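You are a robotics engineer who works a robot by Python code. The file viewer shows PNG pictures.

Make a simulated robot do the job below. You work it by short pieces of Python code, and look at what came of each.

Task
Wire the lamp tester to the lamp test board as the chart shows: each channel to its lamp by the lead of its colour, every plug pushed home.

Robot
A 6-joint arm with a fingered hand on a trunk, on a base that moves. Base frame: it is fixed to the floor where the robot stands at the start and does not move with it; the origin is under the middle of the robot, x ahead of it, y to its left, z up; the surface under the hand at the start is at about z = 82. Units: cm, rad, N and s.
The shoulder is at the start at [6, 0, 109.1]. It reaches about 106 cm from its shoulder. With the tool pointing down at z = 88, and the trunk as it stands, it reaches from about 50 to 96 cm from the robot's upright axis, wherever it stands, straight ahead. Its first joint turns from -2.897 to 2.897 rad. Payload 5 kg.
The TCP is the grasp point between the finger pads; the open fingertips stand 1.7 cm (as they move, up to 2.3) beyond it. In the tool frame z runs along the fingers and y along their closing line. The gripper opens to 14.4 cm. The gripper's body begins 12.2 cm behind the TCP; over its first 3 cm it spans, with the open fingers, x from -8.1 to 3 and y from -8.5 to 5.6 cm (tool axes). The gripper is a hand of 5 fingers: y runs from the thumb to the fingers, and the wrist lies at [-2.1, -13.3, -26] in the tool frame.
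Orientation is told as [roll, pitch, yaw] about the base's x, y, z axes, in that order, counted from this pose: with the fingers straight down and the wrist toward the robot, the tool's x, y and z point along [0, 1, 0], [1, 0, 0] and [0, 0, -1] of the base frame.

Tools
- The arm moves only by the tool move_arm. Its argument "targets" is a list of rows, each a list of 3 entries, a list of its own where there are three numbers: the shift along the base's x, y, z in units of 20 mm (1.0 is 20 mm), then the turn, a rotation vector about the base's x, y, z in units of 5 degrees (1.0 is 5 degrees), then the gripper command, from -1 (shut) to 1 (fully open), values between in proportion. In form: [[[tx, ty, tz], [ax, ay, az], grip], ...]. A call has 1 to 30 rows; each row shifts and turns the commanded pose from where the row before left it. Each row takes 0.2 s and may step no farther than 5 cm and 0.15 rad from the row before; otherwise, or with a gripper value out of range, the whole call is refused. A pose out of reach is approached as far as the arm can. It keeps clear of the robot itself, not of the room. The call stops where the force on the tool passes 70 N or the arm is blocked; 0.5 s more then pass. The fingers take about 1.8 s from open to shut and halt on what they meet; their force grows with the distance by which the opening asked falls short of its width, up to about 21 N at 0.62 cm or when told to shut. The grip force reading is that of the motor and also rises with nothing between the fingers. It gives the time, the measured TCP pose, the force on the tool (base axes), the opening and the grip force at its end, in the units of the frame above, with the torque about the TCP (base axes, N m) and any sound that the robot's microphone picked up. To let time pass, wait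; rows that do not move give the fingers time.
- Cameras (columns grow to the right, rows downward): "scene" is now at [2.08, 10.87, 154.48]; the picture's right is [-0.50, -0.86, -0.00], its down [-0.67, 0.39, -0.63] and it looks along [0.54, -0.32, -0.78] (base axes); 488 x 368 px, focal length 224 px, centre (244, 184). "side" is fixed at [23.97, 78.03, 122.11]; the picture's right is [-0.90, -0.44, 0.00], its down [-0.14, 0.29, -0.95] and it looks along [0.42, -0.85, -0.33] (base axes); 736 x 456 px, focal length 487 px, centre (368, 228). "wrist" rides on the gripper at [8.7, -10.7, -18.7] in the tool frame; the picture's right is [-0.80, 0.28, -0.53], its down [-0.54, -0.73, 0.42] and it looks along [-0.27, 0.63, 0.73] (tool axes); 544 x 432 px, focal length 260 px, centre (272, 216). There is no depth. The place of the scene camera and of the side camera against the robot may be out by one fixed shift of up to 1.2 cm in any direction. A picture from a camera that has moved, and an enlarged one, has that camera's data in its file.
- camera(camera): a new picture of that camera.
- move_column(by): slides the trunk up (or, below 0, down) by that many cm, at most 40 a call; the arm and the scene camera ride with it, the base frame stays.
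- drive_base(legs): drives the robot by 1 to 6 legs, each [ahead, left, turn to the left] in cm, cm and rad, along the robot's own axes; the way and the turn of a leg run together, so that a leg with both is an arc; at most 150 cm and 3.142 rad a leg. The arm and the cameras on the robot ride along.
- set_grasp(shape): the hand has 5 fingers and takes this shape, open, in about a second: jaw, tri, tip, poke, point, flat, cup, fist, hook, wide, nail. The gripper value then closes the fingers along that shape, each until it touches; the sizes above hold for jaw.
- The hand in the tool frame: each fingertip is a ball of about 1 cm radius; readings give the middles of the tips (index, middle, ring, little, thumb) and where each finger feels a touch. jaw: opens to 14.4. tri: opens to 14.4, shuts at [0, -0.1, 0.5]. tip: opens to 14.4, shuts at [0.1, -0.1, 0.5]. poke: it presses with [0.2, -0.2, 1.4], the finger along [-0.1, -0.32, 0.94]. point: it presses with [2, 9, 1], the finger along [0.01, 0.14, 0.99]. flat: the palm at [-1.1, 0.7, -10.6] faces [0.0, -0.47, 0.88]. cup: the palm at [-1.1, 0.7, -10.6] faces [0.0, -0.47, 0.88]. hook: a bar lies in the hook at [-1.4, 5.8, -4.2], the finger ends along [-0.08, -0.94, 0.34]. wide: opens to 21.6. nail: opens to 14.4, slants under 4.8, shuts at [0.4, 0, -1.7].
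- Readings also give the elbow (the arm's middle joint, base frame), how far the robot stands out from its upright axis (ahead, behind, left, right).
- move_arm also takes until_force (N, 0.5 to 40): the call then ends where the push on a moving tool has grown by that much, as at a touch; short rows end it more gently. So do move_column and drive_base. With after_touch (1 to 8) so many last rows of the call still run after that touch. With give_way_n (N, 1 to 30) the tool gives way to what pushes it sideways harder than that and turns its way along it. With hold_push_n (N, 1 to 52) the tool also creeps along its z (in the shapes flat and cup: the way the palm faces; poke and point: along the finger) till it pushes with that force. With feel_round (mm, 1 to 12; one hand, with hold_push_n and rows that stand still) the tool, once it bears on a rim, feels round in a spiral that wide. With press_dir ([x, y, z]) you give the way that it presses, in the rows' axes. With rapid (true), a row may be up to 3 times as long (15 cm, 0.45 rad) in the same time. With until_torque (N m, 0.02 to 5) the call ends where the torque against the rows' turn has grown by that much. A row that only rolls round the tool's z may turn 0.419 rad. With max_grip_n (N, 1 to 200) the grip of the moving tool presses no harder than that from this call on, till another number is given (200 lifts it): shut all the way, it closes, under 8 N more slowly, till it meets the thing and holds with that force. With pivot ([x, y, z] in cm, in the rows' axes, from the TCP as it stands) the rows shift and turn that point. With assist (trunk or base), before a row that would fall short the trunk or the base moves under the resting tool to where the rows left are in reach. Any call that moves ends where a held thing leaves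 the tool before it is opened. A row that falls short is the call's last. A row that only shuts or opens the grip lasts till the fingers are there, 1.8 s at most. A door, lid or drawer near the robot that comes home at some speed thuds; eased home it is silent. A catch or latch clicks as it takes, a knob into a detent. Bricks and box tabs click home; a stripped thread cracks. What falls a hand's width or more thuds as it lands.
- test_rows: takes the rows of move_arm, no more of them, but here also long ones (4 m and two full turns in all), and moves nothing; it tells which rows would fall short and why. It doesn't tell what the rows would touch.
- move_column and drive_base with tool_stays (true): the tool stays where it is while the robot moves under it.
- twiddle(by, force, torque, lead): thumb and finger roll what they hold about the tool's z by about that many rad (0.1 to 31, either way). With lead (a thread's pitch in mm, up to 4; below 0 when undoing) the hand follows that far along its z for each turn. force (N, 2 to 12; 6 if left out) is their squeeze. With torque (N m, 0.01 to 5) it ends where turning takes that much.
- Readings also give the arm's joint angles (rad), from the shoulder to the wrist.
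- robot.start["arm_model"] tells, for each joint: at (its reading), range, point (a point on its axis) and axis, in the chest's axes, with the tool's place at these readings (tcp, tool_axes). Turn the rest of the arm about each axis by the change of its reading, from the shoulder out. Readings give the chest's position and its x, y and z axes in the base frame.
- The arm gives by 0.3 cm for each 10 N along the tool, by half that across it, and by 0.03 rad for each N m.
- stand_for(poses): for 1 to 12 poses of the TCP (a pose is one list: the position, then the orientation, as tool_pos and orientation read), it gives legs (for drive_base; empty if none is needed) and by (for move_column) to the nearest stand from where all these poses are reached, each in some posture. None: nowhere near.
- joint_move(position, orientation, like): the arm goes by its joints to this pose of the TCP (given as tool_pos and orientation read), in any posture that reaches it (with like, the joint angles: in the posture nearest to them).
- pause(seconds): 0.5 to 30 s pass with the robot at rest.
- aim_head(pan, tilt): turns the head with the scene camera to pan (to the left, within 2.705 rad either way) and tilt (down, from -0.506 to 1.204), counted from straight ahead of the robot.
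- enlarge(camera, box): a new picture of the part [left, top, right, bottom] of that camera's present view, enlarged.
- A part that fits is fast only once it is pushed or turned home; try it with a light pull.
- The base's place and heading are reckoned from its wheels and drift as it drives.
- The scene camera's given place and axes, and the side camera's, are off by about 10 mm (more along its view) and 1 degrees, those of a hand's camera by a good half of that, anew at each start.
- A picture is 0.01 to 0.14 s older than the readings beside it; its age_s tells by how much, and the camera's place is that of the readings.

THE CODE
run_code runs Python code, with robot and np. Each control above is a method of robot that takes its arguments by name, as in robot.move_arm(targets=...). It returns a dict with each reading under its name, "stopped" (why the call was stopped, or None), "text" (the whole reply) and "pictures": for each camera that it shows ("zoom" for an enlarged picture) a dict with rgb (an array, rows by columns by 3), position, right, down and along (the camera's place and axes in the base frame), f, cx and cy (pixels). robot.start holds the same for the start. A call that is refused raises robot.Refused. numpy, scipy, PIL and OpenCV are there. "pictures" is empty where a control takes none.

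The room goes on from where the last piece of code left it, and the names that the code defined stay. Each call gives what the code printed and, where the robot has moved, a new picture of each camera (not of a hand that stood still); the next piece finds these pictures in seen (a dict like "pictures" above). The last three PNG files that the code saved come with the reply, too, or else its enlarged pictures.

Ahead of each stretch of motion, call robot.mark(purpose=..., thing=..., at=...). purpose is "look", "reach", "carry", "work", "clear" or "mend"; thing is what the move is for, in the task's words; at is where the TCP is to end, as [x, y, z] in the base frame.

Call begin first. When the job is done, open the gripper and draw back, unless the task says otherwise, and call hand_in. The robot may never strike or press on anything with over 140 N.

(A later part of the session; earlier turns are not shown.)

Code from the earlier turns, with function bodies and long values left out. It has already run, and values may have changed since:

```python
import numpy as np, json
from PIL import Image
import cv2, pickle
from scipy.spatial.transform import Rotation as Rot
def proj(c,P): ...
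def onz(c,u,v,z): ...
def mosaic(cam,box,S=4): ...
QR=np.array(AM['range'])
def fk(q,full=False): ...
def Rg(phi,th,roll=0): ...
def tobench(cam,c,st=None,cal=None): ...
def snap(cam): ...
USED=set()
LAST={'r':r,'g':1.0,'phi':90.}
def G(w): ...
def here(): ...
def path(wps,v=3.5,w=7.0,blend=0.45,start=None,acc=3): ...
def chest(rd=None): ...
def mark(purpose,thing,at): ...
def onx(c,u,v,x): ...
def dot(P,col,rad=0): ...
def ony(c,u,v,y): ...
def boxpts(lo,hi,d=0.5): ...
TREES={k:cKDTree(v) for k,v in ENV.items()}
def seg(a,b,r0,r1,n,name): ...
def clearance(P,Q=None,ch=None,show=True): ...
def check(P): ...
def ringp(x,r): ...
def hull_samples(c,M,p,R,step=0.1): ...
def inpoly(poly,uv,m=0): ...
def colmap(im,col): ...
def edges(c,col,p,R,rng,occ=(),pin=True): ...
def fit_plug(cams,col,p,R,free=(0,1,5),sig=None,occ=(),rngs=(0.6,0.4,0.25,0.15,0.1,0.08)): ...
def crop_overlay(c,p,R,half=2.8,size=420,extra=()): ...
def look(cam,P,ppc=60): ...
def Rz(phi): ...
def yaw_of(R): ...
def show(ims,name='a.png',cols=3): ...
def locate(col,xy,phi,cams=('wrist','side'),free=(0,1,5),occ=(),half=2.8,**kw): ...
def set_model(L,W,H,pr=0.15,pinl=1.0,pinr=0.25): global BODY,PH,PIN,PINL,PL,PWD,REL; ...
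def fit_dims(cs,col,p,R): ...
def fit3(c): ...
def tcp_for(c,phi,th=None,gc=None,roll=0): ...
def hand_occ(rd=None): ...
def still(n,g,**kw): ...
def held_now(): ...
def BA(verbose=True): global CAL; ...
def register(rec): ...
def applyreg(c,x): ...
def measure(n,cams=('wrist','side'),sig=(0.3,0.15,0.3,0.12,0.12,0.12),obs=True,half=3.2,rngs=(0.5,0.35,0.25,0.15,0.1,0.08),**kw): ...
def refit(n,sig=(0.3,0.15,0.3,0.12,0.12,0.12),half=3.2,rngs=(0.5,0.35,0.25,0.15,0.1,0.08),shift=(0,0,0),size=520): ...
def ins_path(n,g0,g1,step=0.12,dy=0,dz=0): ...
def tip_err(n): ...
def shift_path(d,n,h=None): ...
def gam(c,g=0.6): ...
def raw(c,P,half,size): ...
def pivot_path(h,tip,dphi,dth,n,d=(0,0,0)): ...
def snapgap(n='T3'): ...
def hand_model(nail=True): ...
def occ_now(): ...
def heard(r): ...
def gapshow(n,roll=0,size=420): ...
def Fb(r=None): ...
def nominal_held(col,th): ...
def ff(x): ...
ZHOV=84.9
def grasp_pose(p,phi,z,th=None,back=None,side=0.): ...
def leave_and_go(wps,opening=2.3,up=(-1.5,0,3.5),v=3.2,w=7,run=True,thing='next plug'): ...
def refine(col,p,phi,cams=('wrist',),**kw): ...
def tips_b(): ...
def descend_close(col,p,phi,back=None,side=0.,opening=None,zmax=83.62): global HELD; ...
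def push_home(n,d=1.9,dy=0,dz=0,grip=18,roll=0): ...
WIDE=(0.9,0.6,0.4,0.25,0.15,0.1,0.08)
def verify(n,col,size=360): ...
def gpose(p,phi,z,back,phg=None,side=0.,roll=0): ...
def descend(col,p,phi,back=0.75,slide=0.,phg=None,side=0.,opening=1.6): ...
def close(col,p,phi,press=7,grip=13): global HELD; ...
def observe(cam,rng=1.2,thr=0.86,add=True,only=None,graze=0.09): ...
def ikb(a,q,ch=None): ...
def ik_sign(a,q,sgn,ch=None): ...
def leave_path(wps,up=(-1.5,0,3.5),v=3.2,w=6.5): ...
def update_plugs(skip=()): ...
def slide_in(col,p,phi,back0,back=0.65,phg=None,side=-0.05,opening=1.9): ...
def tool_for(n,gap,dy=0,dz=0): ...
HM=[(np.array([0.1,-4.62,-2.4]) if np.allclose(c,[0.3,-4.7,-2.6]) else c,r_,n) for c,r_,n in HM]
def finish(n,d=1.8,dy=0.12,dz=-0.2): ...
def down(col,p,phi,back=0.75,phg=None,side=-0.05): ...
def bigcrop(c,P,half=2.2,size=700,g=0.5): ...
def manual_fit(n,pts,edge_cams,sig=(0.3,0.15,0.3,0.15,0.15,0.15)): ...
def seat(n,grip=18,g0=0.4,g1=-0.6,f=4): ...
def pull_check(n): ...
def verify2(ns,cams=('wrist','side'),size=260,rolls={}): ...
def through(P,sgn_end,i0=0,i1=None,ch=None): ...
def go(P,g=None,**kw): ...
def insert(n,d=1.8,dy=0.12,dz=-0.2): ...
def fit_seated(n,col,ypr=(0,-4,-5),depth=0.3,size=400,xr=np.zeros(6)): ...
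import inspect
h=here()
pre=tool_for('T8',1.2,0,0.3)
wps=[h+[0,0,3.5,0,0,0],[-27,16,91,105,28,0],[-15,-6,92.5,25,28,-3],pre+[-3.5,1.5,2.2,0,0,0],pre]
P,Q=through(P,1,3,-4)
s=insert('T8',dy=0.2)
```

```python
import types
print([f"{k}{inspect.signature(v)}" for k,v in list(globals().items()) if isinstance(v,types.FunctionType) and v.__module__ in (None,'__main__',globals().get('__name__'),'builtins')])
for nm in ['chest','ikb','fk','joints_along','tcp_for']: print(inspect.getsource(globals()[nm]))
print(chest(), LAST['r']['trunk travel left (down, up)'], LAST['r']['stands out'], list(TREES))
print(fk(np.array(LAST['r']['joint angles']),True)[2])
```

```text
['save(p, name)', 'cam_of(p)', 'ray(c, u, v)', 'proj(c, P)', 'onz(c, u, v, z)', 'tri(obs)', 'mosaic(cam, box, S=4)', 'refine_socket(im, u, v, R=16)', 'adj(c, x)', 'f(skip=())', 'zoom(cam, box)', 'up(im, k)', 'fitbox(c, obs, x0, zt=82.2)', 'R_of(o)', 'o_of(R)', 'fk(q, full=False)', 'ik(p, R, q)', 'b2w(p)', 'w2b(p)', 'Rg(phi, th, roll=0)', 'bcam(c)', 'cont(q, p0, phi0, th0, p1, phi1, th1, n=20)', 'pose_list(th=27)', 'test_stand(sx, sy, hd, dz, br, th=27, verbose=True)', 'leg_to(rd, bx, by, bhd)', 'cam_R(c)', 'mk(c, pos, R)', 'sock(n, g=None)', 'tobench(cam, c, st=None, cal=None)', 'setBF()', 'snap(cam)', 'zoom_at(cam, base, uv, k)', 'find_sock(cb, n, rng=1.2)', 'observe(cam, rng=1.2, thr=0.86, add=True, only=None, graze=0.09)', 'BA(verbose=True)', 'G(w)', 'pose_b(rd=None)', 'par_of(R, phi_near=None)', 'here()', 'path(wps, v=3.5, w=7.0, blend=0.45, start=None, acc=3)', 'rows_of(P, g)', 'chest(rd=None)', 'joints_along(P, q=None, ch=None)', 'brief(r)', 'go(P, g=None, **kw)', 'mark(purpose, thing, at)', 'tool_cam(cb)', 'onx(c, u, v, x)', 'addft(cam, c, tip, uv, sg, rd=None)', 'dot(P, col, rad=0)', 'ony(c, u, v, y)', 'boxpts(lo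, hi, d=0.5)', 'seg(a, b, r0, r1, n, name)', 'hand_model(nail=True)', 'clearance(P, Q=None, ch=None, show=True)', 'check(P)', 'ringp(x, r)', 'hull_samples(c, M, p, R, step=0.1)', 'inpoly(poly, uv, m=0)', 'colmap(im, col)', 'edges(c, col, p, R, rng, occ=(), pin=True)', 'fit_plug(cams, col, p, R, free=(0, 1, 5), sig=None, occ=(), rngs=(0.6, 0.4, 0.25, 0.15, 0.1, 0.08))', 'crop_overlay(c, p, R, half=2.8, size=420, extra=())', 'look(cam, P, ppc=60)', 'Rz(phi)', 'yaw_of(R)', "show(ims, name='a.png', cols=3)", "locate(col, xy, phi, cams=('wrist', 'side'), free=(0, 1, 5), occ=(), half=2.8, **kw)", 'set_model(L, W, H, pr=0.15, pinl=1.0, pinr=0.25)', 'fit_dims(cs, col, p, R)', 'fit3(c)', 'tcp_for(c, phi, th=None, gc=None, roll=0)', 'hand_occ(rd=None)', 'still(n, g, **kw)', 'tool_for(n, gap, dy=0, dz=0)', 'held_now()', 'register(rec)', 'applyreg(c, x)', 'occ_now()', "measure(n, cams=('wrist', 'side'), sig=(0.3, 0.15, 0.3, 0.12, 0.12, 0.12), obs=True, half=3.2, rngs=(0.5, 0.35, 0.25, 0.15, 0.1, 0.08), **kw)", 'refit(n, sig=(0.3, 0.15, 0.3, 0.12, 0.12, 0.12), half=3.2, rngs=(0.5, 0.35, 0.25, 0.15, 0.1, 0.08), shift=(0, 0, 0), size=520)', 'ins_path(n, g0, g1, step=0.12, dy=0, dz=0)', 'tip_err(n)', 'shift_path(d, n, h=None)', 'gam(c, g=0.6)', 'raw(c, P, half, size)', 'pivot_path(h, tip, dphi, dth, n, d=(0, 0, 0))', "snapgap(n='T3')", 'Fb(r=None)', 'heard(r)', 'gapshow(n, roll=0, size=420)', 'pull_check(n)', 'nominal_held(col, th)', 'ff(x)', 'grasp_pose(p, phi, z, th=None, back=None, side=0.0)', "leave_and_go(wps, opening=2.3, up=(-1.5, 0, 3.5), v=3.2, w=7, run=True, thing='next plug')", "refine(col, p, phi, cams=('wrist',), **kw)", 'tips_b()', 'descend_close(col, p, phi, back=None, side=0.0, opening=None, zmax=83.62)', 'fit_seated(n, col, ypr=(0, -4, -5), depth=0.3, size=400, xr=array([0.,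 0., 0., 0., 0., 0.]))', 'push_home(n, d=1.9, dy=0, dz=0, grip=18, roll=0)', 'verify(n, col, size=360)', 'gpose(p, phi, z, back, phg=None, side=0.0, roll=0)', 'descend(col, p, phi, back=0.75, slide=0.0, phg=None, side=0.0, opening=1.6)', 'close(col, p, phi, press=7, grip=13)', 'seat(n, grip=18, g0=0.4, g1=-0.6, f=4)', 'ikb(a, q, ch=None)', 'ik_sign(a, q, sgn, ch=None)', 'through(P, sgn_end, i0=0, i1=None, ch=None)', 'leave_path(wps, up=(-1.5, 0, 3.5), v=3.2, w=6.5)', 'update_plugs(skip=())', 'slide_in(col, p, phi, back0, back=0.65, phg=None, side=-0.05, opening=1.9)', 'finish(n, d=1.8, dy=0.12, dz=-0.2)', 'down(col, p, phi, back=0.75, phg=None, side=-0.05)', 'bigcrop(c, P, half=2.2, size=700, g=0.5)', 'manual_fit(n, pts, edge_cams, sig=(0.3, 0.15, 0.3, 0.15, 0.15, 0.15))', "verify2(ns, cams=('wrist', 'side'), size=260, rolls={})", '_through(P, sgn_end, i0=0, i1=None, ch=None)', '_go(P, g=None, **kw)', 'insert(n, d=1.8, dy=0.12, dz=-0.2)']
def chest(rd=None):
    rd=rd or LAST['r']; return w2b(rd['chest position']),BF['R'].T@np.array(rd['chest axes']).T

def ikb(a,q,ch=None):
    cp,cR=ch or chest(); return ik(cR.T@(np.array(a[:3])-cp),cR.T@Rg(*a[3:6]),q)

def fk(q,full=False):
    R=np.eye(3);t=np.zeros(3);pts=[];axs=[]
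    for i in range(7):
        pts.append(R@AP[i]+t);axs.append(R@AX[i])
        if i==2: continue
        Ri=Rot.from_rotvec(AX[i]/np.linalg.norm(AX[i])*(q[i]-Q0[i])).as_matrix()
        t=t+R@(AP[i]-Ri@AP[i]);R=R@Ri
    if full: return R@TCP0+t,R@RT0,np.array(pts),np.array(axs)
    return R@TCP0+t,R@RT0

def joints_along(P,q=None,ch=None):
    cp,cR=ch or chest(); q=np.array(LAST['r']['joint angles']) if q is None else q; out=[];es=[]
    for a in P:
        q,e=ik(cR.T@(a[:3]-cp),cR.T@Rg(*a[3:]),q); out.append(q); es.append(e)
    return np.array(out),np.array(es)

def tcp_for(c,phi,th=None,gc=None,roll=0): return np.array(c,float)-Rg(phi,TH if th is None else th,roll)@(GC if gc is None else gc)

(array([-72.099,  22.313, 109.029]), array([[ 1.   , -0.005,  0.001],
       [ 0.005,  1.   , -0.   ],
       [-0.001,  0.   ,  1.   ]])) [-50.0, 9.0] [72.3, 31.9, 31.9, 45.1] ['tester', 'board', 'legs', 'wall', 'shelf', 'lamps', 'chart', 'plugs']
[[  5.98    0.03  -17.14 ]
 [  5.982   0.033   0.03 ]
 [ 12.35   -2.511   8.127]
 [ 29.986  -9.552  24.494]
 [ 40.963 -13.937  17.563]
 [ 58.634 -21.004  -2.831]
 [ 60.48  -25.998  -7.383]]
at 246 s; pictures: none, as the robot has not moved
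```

```python
import time
def chest_at(bx,by,hd=0,dz=0):
    R=Rz(hd); return np.array([bx,by,109.03+dz])+R@[0.7,0.2,0],R
def minclear(a,q,ch,keys=('chart','wall','board','legs','lamps','tester','shelf')):
    cp,cR=ch; hp=np.array([h[0] for h in HM]); pts=fk(q,True)[2]@cR.T+cp
    A=seg(pts[4],pts[5],5.5,4.3,9,'forearm')+[(pts[5],5.6,'wrist')]+seg(pts[1],pts[3],8,8,5,'upper')
    C=np.vstack([hp@Rg(*a[3:]).T+a[:3],[s[0] for s in A]]); Rr=np.array([h[1] for h in HM+A]); nm=[h[2] for h in HM+A]
    best=(99,)
    for k in keys:
        d=TREES[k].query(C)[0]-Rr; j=d.argmin()
        if d[j]<best[0]: best=(round(float(d[j]),1),nm[j],k)
    return best
def jm(q): return float(np.minimum(q-QR[:,0],QR[:,1]-q)[[0,1,3,4,5,6]].min())
def solve(a,ch,sgn):
    cp,cR=ch; d=cR.T@(a[:3]-cp); q=np.array([np.arctan2(d[1],d[0]-6),0.6,0,1.4,-1.4,sgn*1.0,2.0])
    qq,e=ikb(a,q,ch)
    return qq if e<0.3 else None
PL={'wA':((11.1,-51.2,82.6),68),'wB':((7.9,-49.6,82.6),68),'yA':((-3,-44.3,82.6),107),'yB':((-7,-45.3,82.6),107)}
t0=time.time()
for nm,(p,ph) in PL.items():
    res=[]
    for bx in(-72.6,-67):
      for by in(-85,-60,-45,-25,-5):
        for th in(10,20,28):
            ch=chest_at(bx,by,0,8); TH=th; a=gpose(p,ph,83.3,0.8); q=solve(a,ch,-1)
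            if q is None: continue
            res.append((minclear(a,q,ch),bx,by,th,round(jm(q),2)))
    res.sort(key=lambda x:-x[0][0]); print(nm,len(res)); [print('  ',x) for x in res[:8]]
TH=28; print(time.time()-t0)
```

```text
wA 25
   ((1.6, 'forearm', 'chart'), -67, -60, 20, 0.85)
   ((1.5, 'forearm', 'chart'), -67, -45, 20, 0.9)
   ((1.4, 'index', 'wall'), -72.6, -60, 10, 1.1)
   ((1.4, 'index', 'wall'), -67, -85, 10, 1.04)
   ((1.4, 'index', 'wall'), -67, -60, 10, 0.91)
   ((1.4, 'index', 'wall'), -67, -45, 10, 0.92)
   ((1.4, 'index', 'wall'), -67, -25, 10, 0.72)
   ((1.3, 'forearm', 'chart'), -72.6, -25, 10, 0.28)
wB 29
   ((1.2, 'forearm', 'chart'), -67, -60, 10, 0.63)
   ((1.2, 'forearm', 'chart'), -67, -45, 10, 0.79)
   ((0.7, 'forearm', 'chart'), -67, -25, 10, 1.02)
   ((0.5, 'forearm', 'chart'), -72.6, -60, 10, 1.01)
   ((0.5, 'forearm', 'chart'), -72.6, -45, 10, 1.0)
   ((0.4, 'forearm', 'chart'), -67, -85, 10, 1.09)
   ((-0.1, 'forearm', 'chart'), -72.6, -25, 10, 0.53)
   ((-0.4, 'forearm', 'chart'), -72.6, -85, 10, 0.97)
yA 29
   ((-2.5, 'forearm', 'chart'), -67, -85, 28, 0.83)
   ((-2.7, 'forearm', 'chart'), -72.6, -85, 28, 1.03)
   ((-2.9, 'forearm', 'chart'), -67, -60, 28, 0.65)
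   ((-3.1, 'forearm', 'chart'), -67, -45, 28, 0.75)
   ((-3.3, 'forearm', 'chart'), -72.6, -60, 28, 0.85)
   ((-3.4, 'forearm', 'chart'), -67, -5, 20, 0.76)
   ((-3.5, 'forearm', 'chart'), -72.6, -45, 28, 0.95)
   ((-3.5, 'forearm', 'chart'), -67, -60, 20, 0.61)
yB 29
   ((-3.6, 'wrist', 'chart'), -72.6, -85, 28, 0.87)
   ((-3.6, 'wrist', 'chart'), -72.6, -60, 28, 0.71)
   ((-3.6, 'wrist', 'chart'), -72.6, -45, 28, 0.82)
   ((-3.6, 'forearm', 'chart'), -72.6, -25, 28, 1.01)
   ((-3.6, 'wrist', 'chart'), -67, -85, 28, 0.68)
   ((-3.6, 'wrist', 'chart'), -67, -60, 28, 0.52)
   ((-3.6, 'forearm', 'chart'), -67, -45, 28, 0.63)
   ((-3.7, 'forearm', 'chart'), -67, -25, 28, 1.02)
0.796222448348999
at 246 s; pictures: none, as the robot has not moved
```

```python
m=mosaic('wrist',[235,55,365,165],S=6); Image.fromarray(cv2.resize(gam(m,0.7)['rgb'],None,fx=1.7,fy=1.7,interpolation=cv2.INTER_CUBIC)).save('a.png')
def topdown(c,x0,x1,y0,y1,z=82.2,k=12,g=0.7):
    Ys=np.arange(y1,y0,-1/k); Xs=np.arange(x1,x0,-1/k); YY,XX=np.meshgrid(Ys,Xs)
    uv=proj(c,np.stack([XX.ravel(),YY.ravel(),np.full(XX.size,z)],1)).reshape(*XX.shape,2).astype(np.float32)-0.5
    im=cv2.remap(gam(c,g)['rgb'],uv[...,0],uv[...,1],cv2.INTER_CUBIC)
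    for x in range(int(np.ceil(x0/10))*10,int(x1)+1,10):
        v=int((x1-x)*k); cv2.line(im,(0,v),(im.shape[1],v),(0,200,200),1); cv2.putText(im,str(x),(2,v-2),0,0.5,(0,255,255),1)
    for y in range(int(np.ceil(y0/10))*10,int(y1)+1,10):
        u=int((y1-y)*k); cv2.line(im,(u,0),(u,im.shape[0]),(0,200,200),1); cv2.putText(im,str(y),(u+2,14),0,0.5,(0,255,255),1)
    return im
Image.fromarray(topdown(tobench('wrist',m),-20,20,-88,-35,k=18)).save('b.png')
```

```text
at 246 s; pictures: a.png, b.png
```

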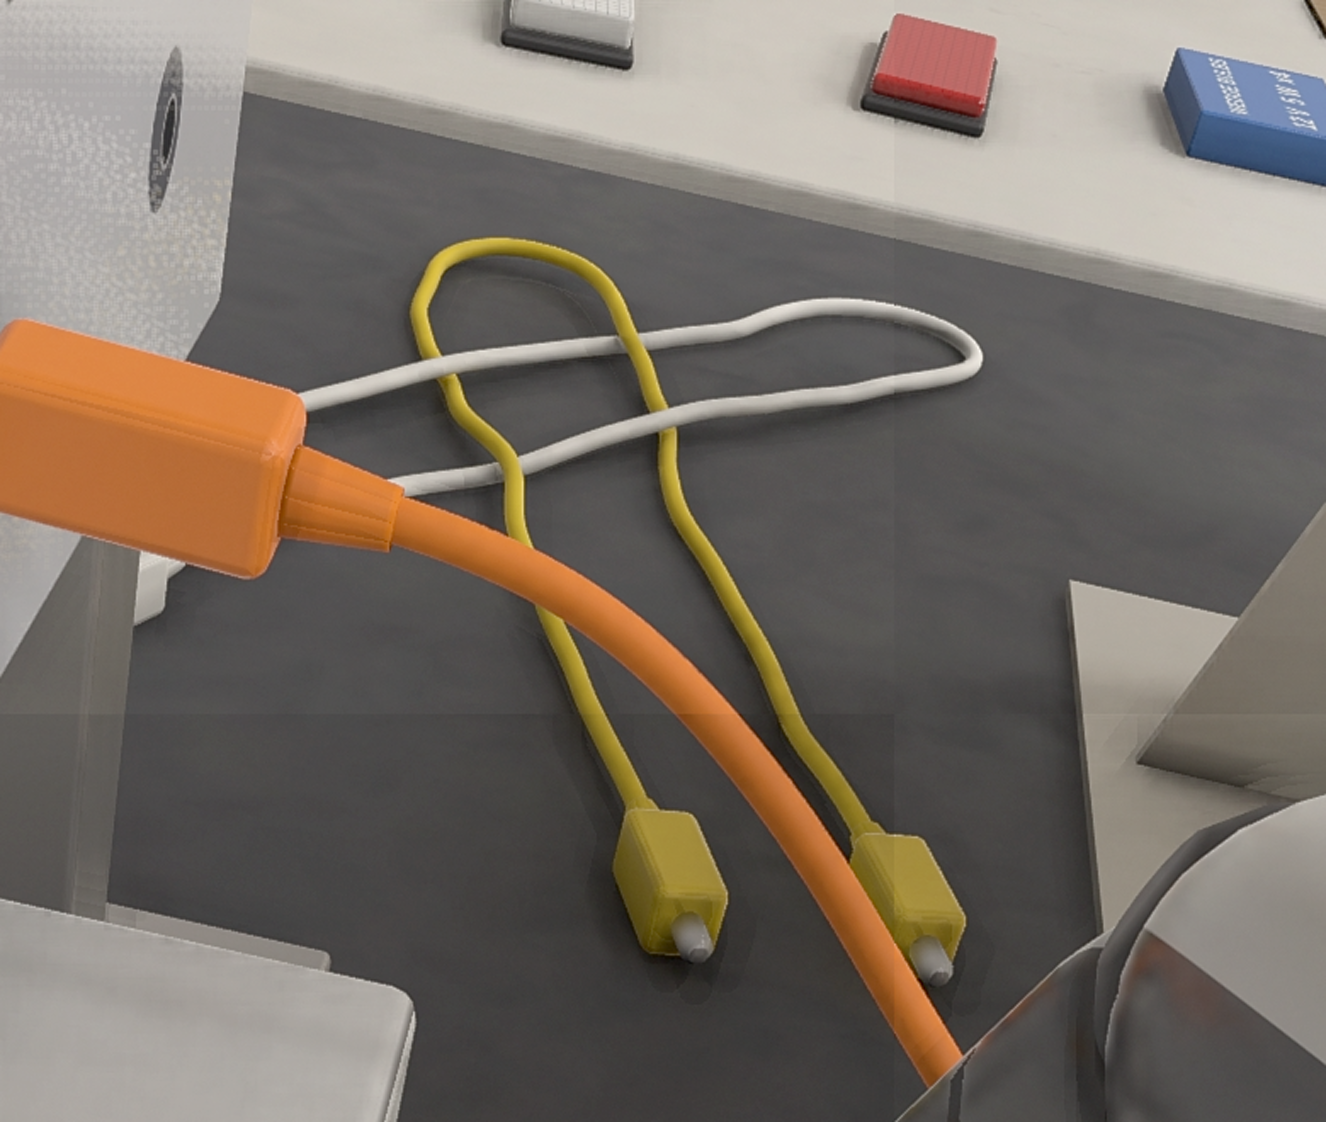

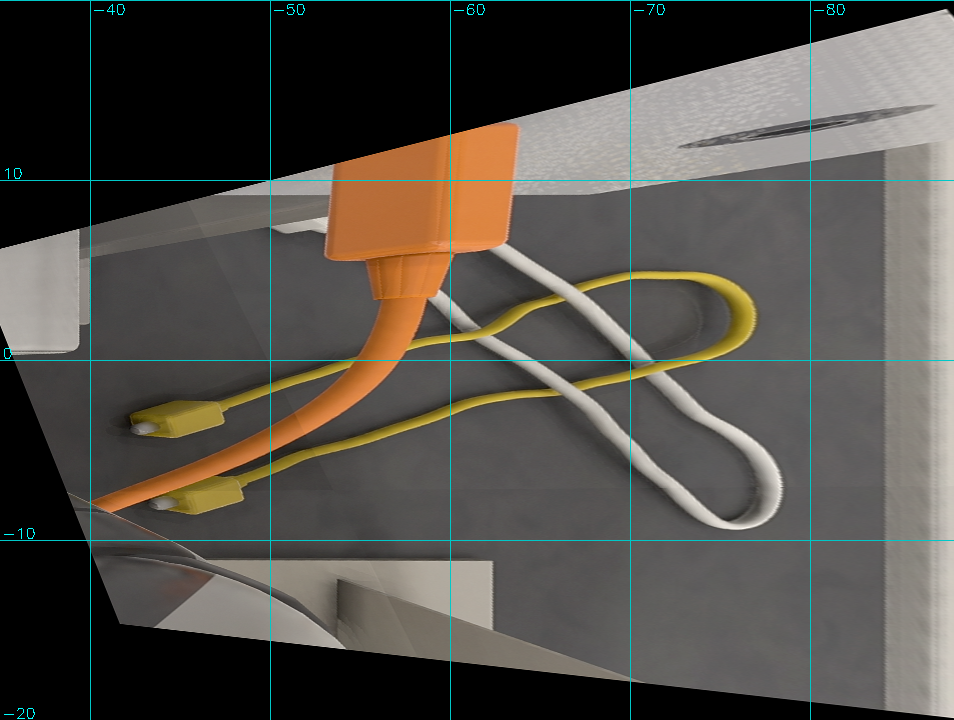

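```python
sd=tobench('side',snap('side'))
print(onz(sd,481,292,82.6), onz(sd,478,305,82.6))
pp_,php_,i1=locate('purple',onz(sd,481,292,82.6)[:2],130,cams=('side',),rngs=WIDE)
pr_,phr_,i2=locate('red',onz(sd,478,305,82.6)[:2],-108,cams=('side',),rngs=WIDE)
show(i1+i2,'a.png')
m=mosaic('side',[250,200,540,345],S=5); Image.fromarray(m['rgb']).save('b.png')
Image.fromarray(topdown(tobench('side',m),-46,-2,-30,25,k=18)).save('c.png')
```

```text
[-34.355 -10.984  82.6  ] [-36.641  -6.49   82.6  ]
fit purple n [49] inl 0.8 moved [ 0.216 -0.029 -0.088]
  -> [-34.472 -10.8    82.6  ] 125.0
fit red n [80] inl 0.89 moved [ 0.24   0.237 -0.194]
  -> [-36.49   -6.791  82.6  ] -119.1
at 246 s; pictures: a.png, b.png, c.png
```

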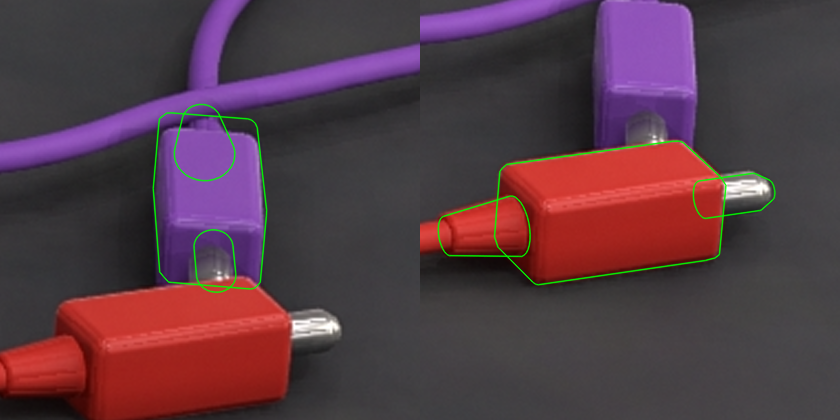

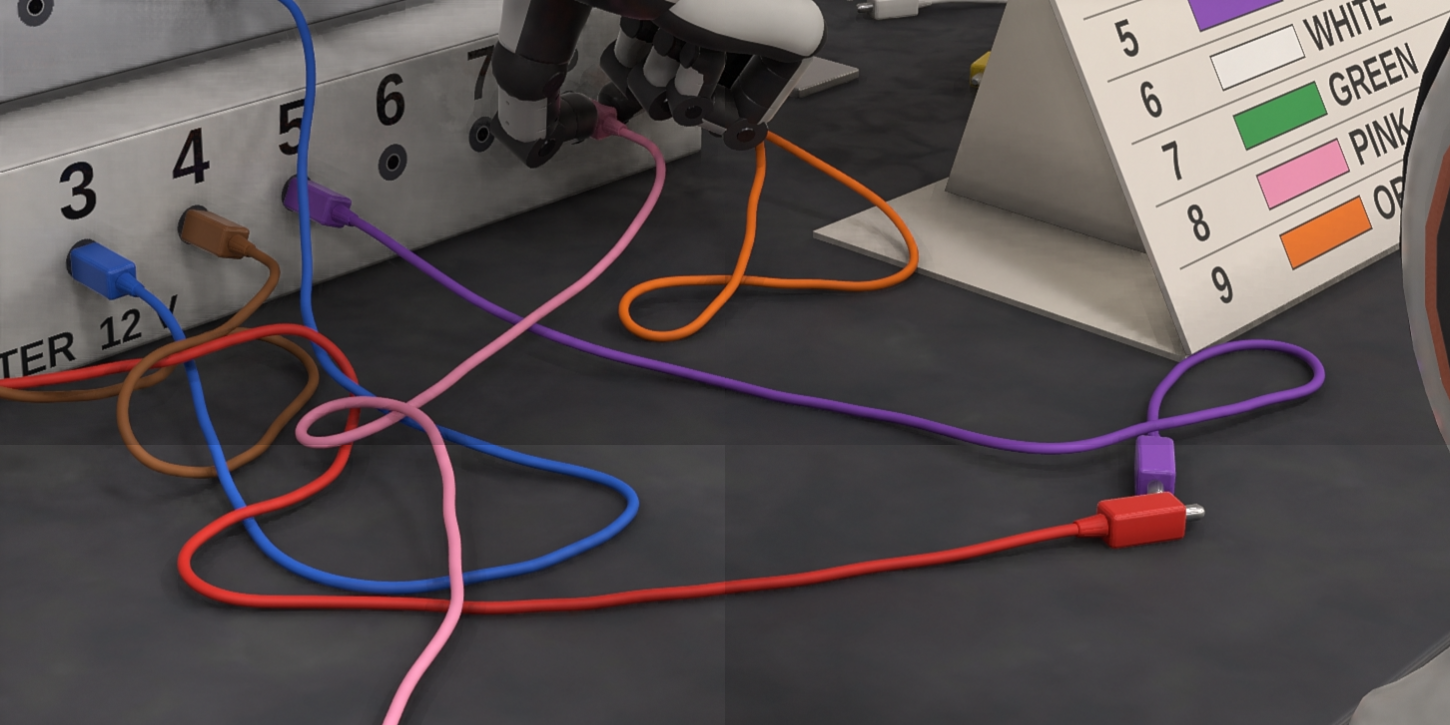

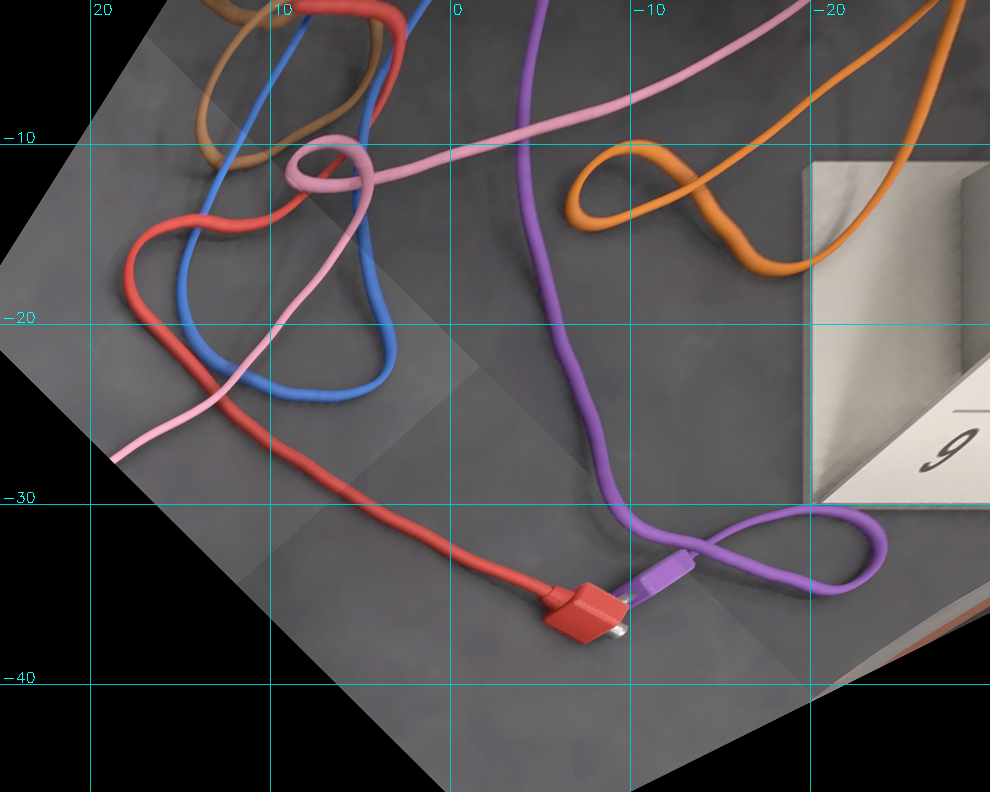

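```python
TH=26; ROLL=0
pp_=np.array([-34.3,-11.1,82.6]); php_=125
hov=gpose(pp_,php_,ZHOV+0.4,0.9)
P=leave_path([[-10,-8,93,10,27,0],[-22,-3,94,60,26,0],hov+[0,1,4,-10,0,0],hov],up=(-1.2,0.3,3.0),v=3.2,w=5.3)
P,Q=through(P,-1,5,-3)
print(P[::3].round(1))
o=clearance(np.array([gpose(pp_,php_,83.2,0.8)]),Q[-1:])
```

```text
rows 32 max dq 0.11 max turn 0.116 tilt 20.0 27.0 roll -6.0 2.0 q end [ 1.074  0.771  0.     1.563 -2.04  -1.641  1.807]
clear: [(-0.1, 'indextip', 'plugs', 3), (0.2, 'palm', 'chart', 32), (0.2, 'thumbtip', 'plugs', 0), (0.5, 'index', 'plugs', 2), (0.7, 'thumb', 'tester', 2), (0.7, 'thumbtip', 'tester', 2), (1.3, 'camera', 'lamps', 2), (1.3, 'curled', 'plugs', 2), (1.3, 'indextip', 'tester', 3)]
joint margin 0.31 joint 4
[[ -1.9 -15.7  85.3  -7.3  26.6  -5.8]
 [ -1.7 -15.7  85.4  -7.3  26.6  -5.8]
 [ -4.8 -13.3  89.7  -1.3  25.4  -5.2]
 [-10.4  -8.1  92.8  15.7  22.9  -3.7]
 [-14.2  -6.2  93.4  30.   21.3  -2.3]
 [-17.9  -4.8  93.6  43.7  20.5  -1.1]
 [-21.5  -4.3  93.3  57.   20.4   0.4]
 [-25.   -5.1  92.3  70.5  21.3   1.8]
 [-28.4  -7.   90.6  85.2  23.4   2.4]
 [-31.8  -9.1  88.9 102.   25.1   1.3]
 [-34.1 -11.   85.7 119.9  26.    0. ]]
clear: [(-0.6, 'palm', 'chart', 0), (0.1, 'thumbtip', 'table', 0), (0.2, 'indextip', 'table', 0), (0.4, 'thumb', 'table', 0), (0.9, 'curled', 'chart', 0), (1.1, 'index', 'table', 0), (1.5, 'curled', 'table', 0)]
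at 246 s; pictures: none, as the robot has not moved
```

```python
TH=25
hov=gpose(pp_,php_,ZHOV+0.4,1.0,135)
o=clearance(np.array([gpose(pp_,php_,83.2,0.8,133)]),Q[-1:])
P=leave_path([[-10,-8,93,12,27,0],[-22,-2,94,70,26,0],hov+[0,1.5,4,-8,0,0],hov],up=(-1.2,0.3,3.0),v=3.2,w=5.8)
P,Q=through(P,-1,5,-3)
mark('reach','purple lead plug',hov)
r=go(P,G(1.9))
p,ph,ims=refine('purple',pp_,php_,cams=('wrist','side'),rngs=WIDE); show(ims)
```

```text
clear: [(0.1, 'palm', 'chart', 0), (0.1, 'thumbtip', 'table', 0), (0.2, 'indextip', 'table', 0), (0.5, 'thumb', 'table', 0), (1.1, 'curled', 'chart', 0), (1.2, 'index', 'table', 0), (1.6, 'curled', 'table', 0)]
rows 31 max dq 0.11 max turn 0.124 tilt 20.0 27.0 roll -6.0 2.0 q end [ 1.033  0.805  0.     1.493 -2.076 -1.733  1.772]
clear: [(-0.1, 'indextip', 'plugs', 3), (0.2, 'thumbtip', 'plugs', 0), (0.5, 'index', 'plugs', 2), (0.5, 'palm', 'chart', 31), (0.7, 'thumb', 'tester', 2), (0.7, 'thumbtip', 'tester', 2), (1.3, 'camera', 'lamps', 2), (1.3, 'curled', 'plugs', 2), (1.3, 'indextip', 'tester', 3)]
joint margin 0.34 joint 4
t 255.2 stopped: None | pose [-34.224 -11.674  83.439 134.794  24.924   0.057] | F [-0.509  0.246 -0.5  ] w 1.86 gf 0.0 | q [1.033, 0.798, 0.0, 1.506, -2.082, -1.719, 1.761]
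fit purple n [52, 47] inl 0.66 moved [ 0.441 -0.107 -0.041]
  -> [-34.465 -10.677  82.6  ] 122.6
at 255 s; pictures: scene, wrist, side, a.png
```

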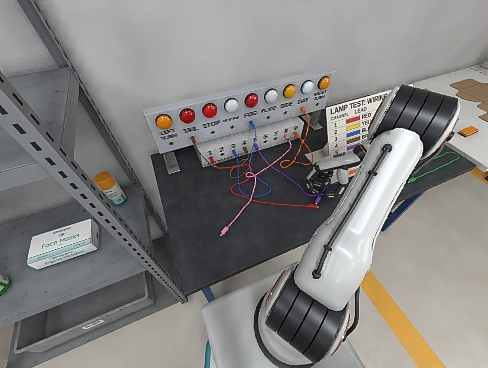

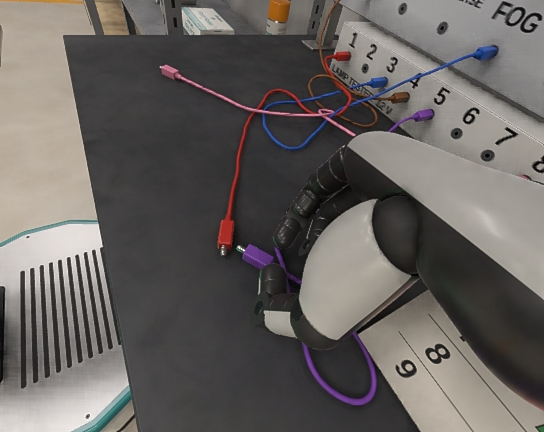

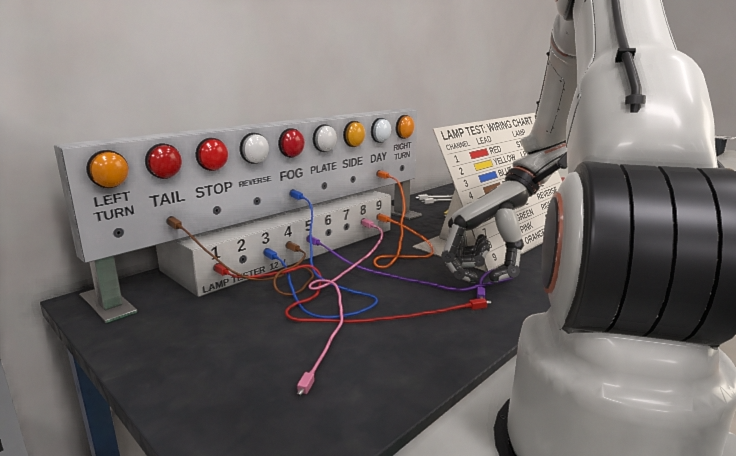

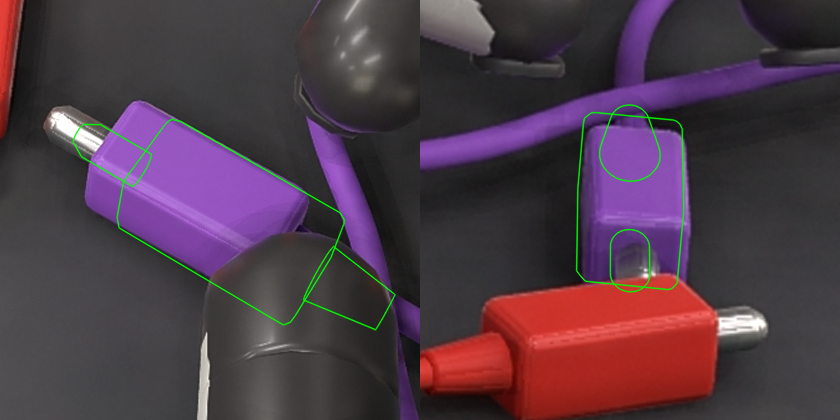

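```python
p0=p+Rz(ph)@[0.5,0,0]
cs=[look(k,p0) for k in('wrist','side')]
pq,Rq=fit_plug(cs[:1],'purple',p0,Rz(ph),(0,1,5),occ=occ_now()); print(pq,yaw_of(Rq))
p2,R2=fit_plug(cs,'purple',pq,Rq,(0,1,2,3,4,5),sig=(0.3,0.3,0.2,0.15,0.2,0.15),occ=occ_now()); print(p2,Rot.from_matrix(R2).as_euler('ZYX',degrees=True))
show([crop_overlay(c,pq,Rq,2.8) for c in cs]+[crop_overlay(c,p2,R2,2.8) for c in cs],cols=2)
```

```text
fit purple n [79] inl 0.85 moved [ 0.047 -0.024  0.024]
[-34.74  -10.203  82.6  ] 124.01740504075501
fit purple n [78, 47] inl 0.89 moved [-0.033  0.079  0.15  -0.07  -0.004  0.009]
[-34.787 -10.275  82.75 ] [124.558  -0.235  -3.99 ]
at 255 s; pictures: a.png
```

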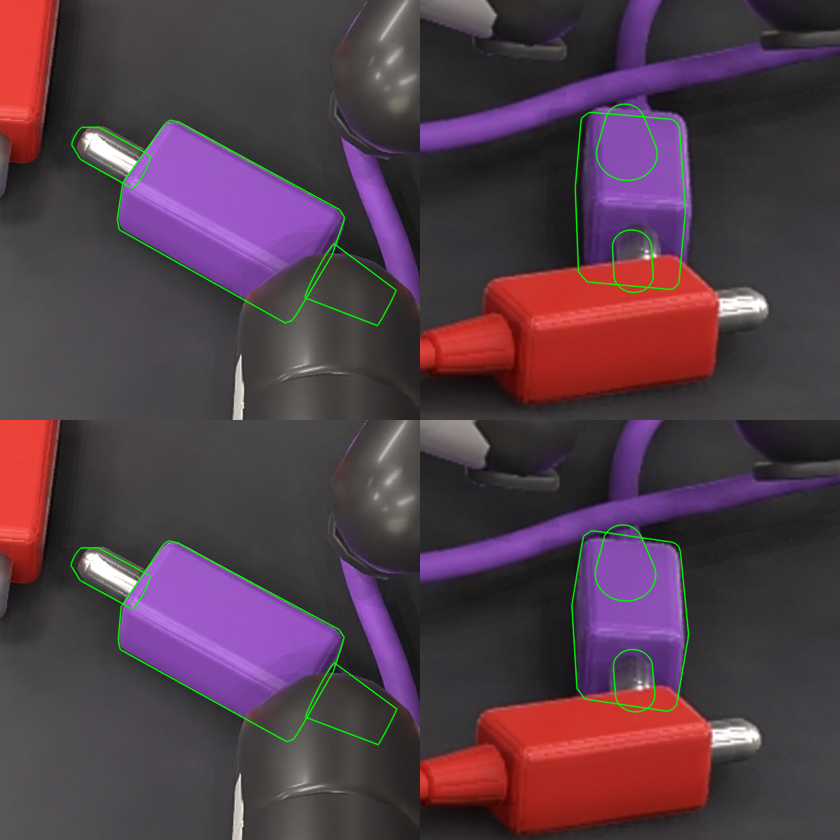

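```python
pp_,php_=pq,yaw_of(Rq)
o=clearance(np.array([gpose(pp_,php_,83.2,0.75,129)]),None)
if [x for x in o if x[2]=='chart'][0][0]>0.4:
    ok=down('purple',pp_,php_,0.75,129); print(ok)
    if ok: print(close('purple',pp_,php_))
```

```text
clear: [(0.1, 'thumbtip', 'table', 0), (0.2, 'indextip', 'table', 0), (0.5, 'thumb', 'table', 0), (0.8, 'palm', 'chart', 0), (1.2, 'index', 'table', 0), (1.6, 'curled', 'table', 0), (2.0, 'curled', 'chart', 0)]
t 256.9 stopped: None | pose [-34.714 -10.362  81.739 129.523  25.038   0.057] | F [-0.297  0.85  -0.2  ] w 1.98 gf 0.0 | q [1.052, 0.784, 0.0, 1.59, -2.08, -1.609, 1.728]
tips z [83.405 83.48 ] behind centre [ 0.541 -0.062] touch None
True
t 259.0 stopped: None | pose [-34.396 -10.484  81.579 129.007  24.809  -0.172] | F [ 2.374 -0.125  6.   ] w 1.19 gf 13.1 | q [1.054, 0.789, 0.0, 1.592, -2.075, -1.599, 1.723]
tips z [83.264 83.469] [0.48, 1.49, -1.63] [0.32, -1.52, -1.94] touch [[0.47, 0.8, -1.75], None, None, None, [0.06, -0.63, -1.84]]
fit purple n [68] inl 0.82 moved [-0.007 -0.207  0.08  -0.122]
pc [ 0.809  0.117 -0.773] ypr in hand [-11.949   0.126   4.767] grip behind centre 0.81
True
at 259 s; pictures: scene, wrist, side, a.png
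```

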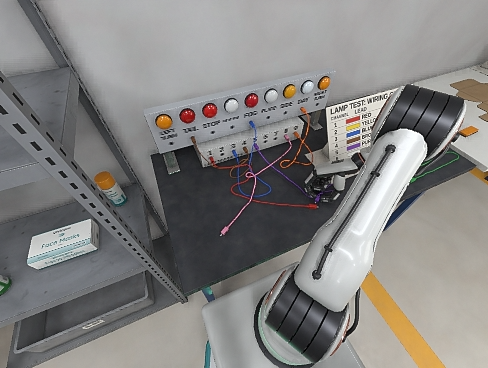

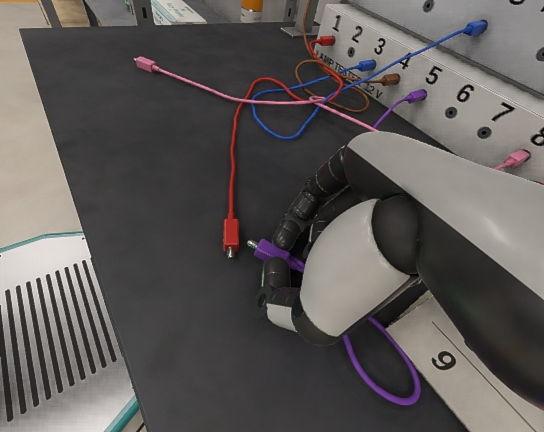

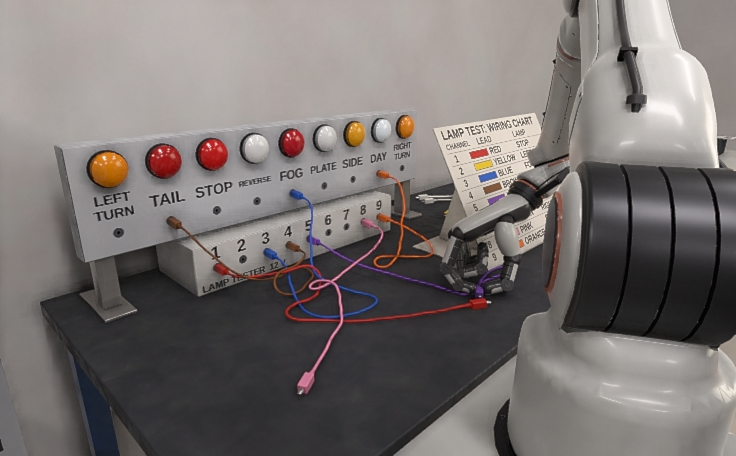

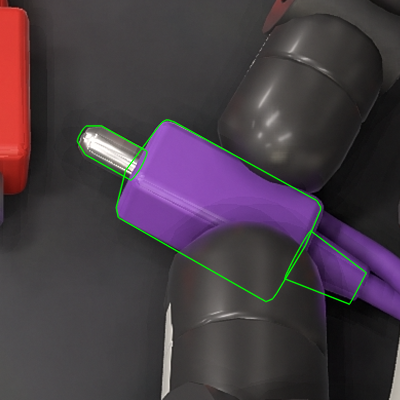

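```python
c1=look('wrist',pp_,60); c2=look('side',pp_,60)
show([bigcrop(c1,pp_,4,700,0.6)['rgb'],bigcrop(c2,pp_,6,700,0.5)['rgb']])
```

```text
at 259 s; pictures: a.png
```

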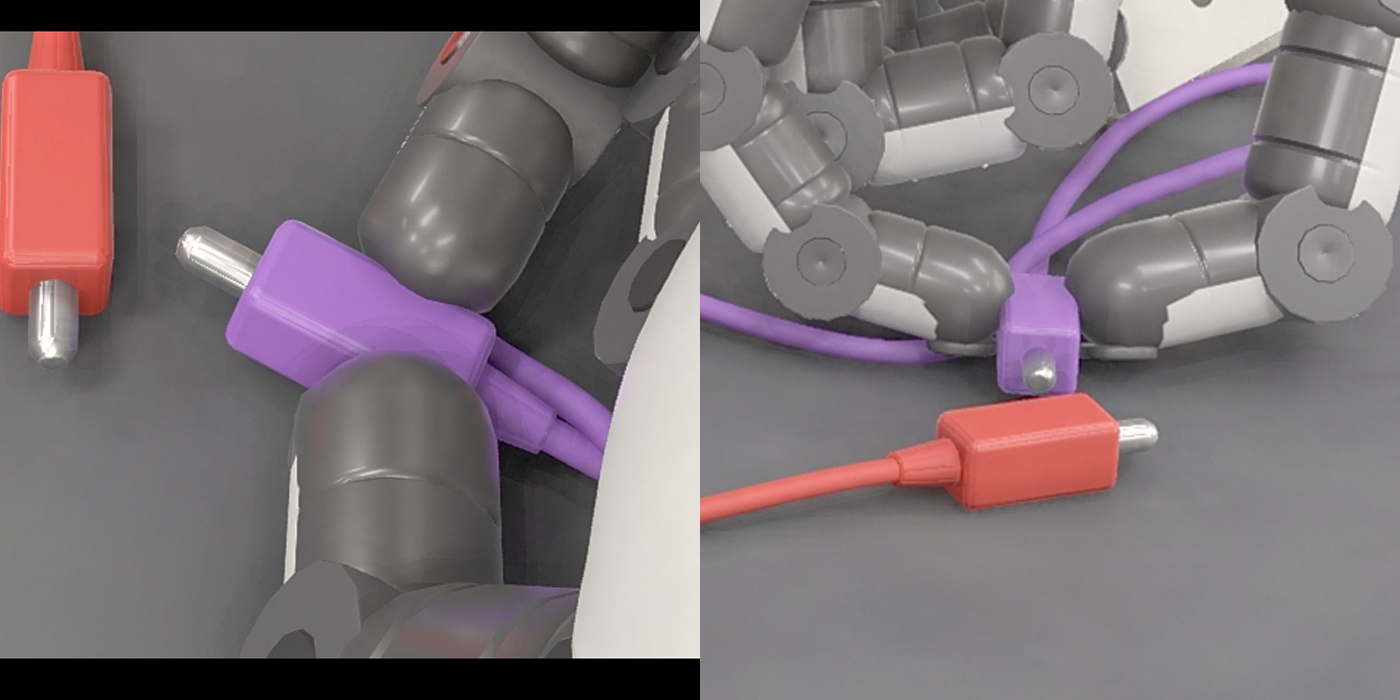

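```python
for ro in (0,-6,6):
    ROLL=ro; a=tool_for('L7',-1.0); q=solve(a,chest(),1); print(a,q); o=clearance(np.array([a]),np.array([q]))
ROLL=0
h=here(); pre=tool_for('L7',1.2,0,0.3)
wps=[h+[-0.8,1.2,3.0,0,0,0],[-27,-3,92,90,25,0],[-12,-6,97,30,25,0],pre+[-3.5,2.5,0.8,0,0,0],pre]
P=path(wps,v=3.0,w=5.6)
P,Q=through(P,1,3,-4)
```

```text
[  3.231 -17.165  94.061  11.949  25.129   0.   ] [ 0.5    0.643  0.     1.483 -0.831  0.43   1.501]
clear: [(0.7, 'index', 'board', 0), (0.7, 'indextip', 'board', 0), (1.4, 'palm', 'lamps', 0), (1.5, 'thumbtip', 'board', 0), (1.9, 'index', 'lamps', 0), (2.1, 'index', 'plugs', 0), (2.3, 'thumb', 'board', 0), (2.4, 'thumb', 'lamps', 0), (2.6, 'palm', 'board', 0)]
[  3.231 -17.277  94.064  12.016  23.854  -6.   ] [ 0.467  0.633  0.     1.533 -1.2    0.438  1.826]
clear: [(0.7, 'index', 'board', 0), (0.7, 'indextip', 'board', 0), (0.7, 'palm', 'lamps', 0), (1.5, 'thumbtip', 'board', 0), (1.6, 'index', 'lamps', 0), (2.3, 'thumb', 'board', 0), (2.6, 'palm', 'board', 0), (2.7, 'index', 'plugs', 0), (2.9, 'curled', 'board', 0)]
[  3.231 -17.054  94.07   12.016  26.404   6.   ] [ 0.533  0.662  0.     1.425 -0.503  0.474  1.192]
clear: [(0.7, 'index', 'board', 0), (0.7, 'indextip', 'board', 0), (1.3, 'palm', 'lamps', 0), (1.4, 'index', 'plugs', 0), (1.5, 'thumbtip', 'board', 0), (1.7, 'index', 'lamps', 0), (2.0, 'thumb', 'lamps', 0), (2.3, 'thumb', 'board', 0), (2.5, 'indextip', 'plugs', 0)]
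rows 27 max dq 0.1 max turn 0.138 tilt 19.0 25.0 roll -9.0 0.0 q end [ 0.518  0.589  0.     1.563 -0.849  0.395  1.529]
clear: [(0.1, 'thumbtip', 'table', 0), (0.3, 'indextip', 'table', 0), (0.5, 'thumb', 'table', 0), (0.8, 'palm', 'chart', 0), (1.2, 'index', 'table', 0), (1.7, 'curled', 'table', 0), (2.0, 'curled', 'chart', 0), (2.6, 'index', 'plugs', 27), (2.9, 'index', 'board', 27)]
joint margin 0.24 joint 4
at 259 s; pictures: none, as the robot has not moved
```

```python
mark('carry','purple lead plug',pre)
r=go(P,-1)
measure('L7')
```

```text
t 265.0 stopped: None | pose [  0.972 -17.046  93.929  12.124  25.038   0.229] | F [ 0.279  0.415 -0.1  ] w 1.01 gf 12.6 | q [0.52, 0.588, 0.0, 1.571, -0.84, 0.387, 1.524]
wrist sees ['L6', 'L9']
reg [ 0.09  -0.113  0.023 -0.001 -0.002 -0.001]
fit purple n [58, 13] inl 0.88 moved [-0.239 -0.075  0.189 -0.134 -0.028  0.156]
tip - socket [-1.525  0.394  0.116] yaw,pitch(down),roll [ 9.057 -1.645 -2.828] pc [ 0.658  0.156 -1.044]
at 265 s; pictures: scene, wrist, side, a.png
```

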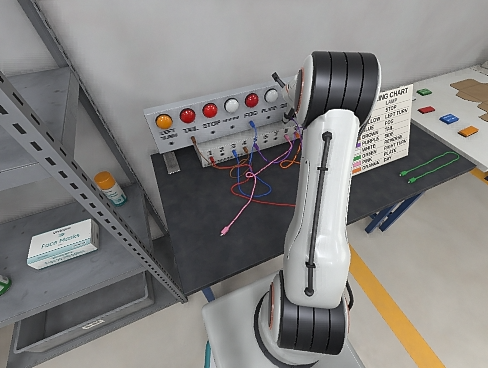

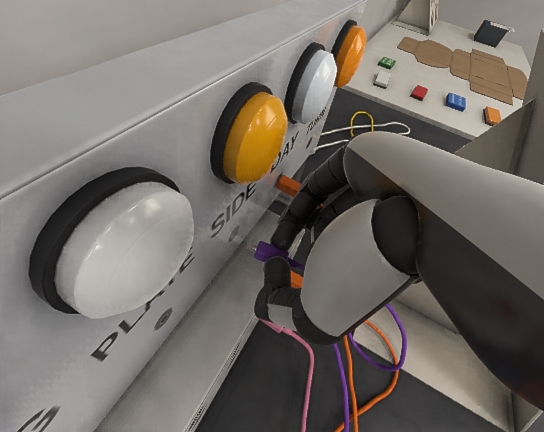

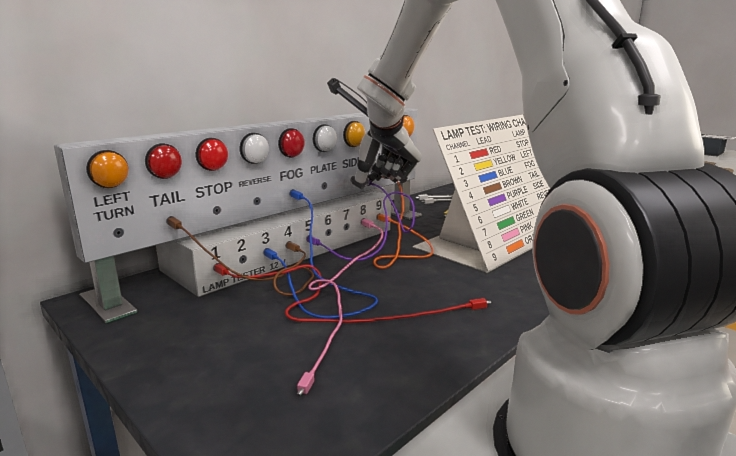

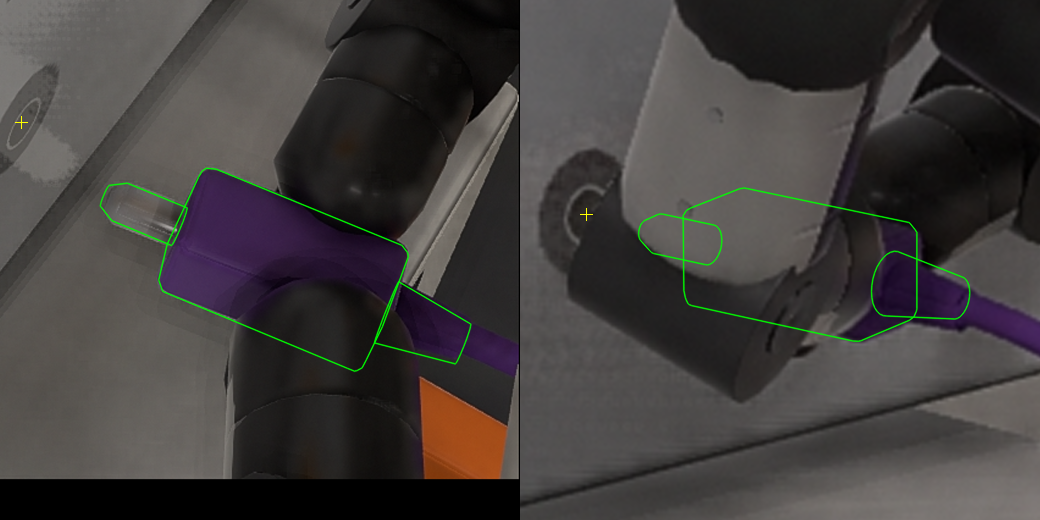

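```python
pp,RR=held_now(); c2=LAST['cs'][1]
b=bigcrop(c2,pp-RR[:,0]*1.5,1.6,600,0.45)
show([b['rgb'],crop_overlay(b,pp,RR,2.4,600)],'a.png')
m=mosaic('side',[290,130,460,290],S=6); Image.fromarray(gam(m,0.7)['rgb']).save('b.png')
```

```text
at 265 s; pictures: a.png, b.png
```

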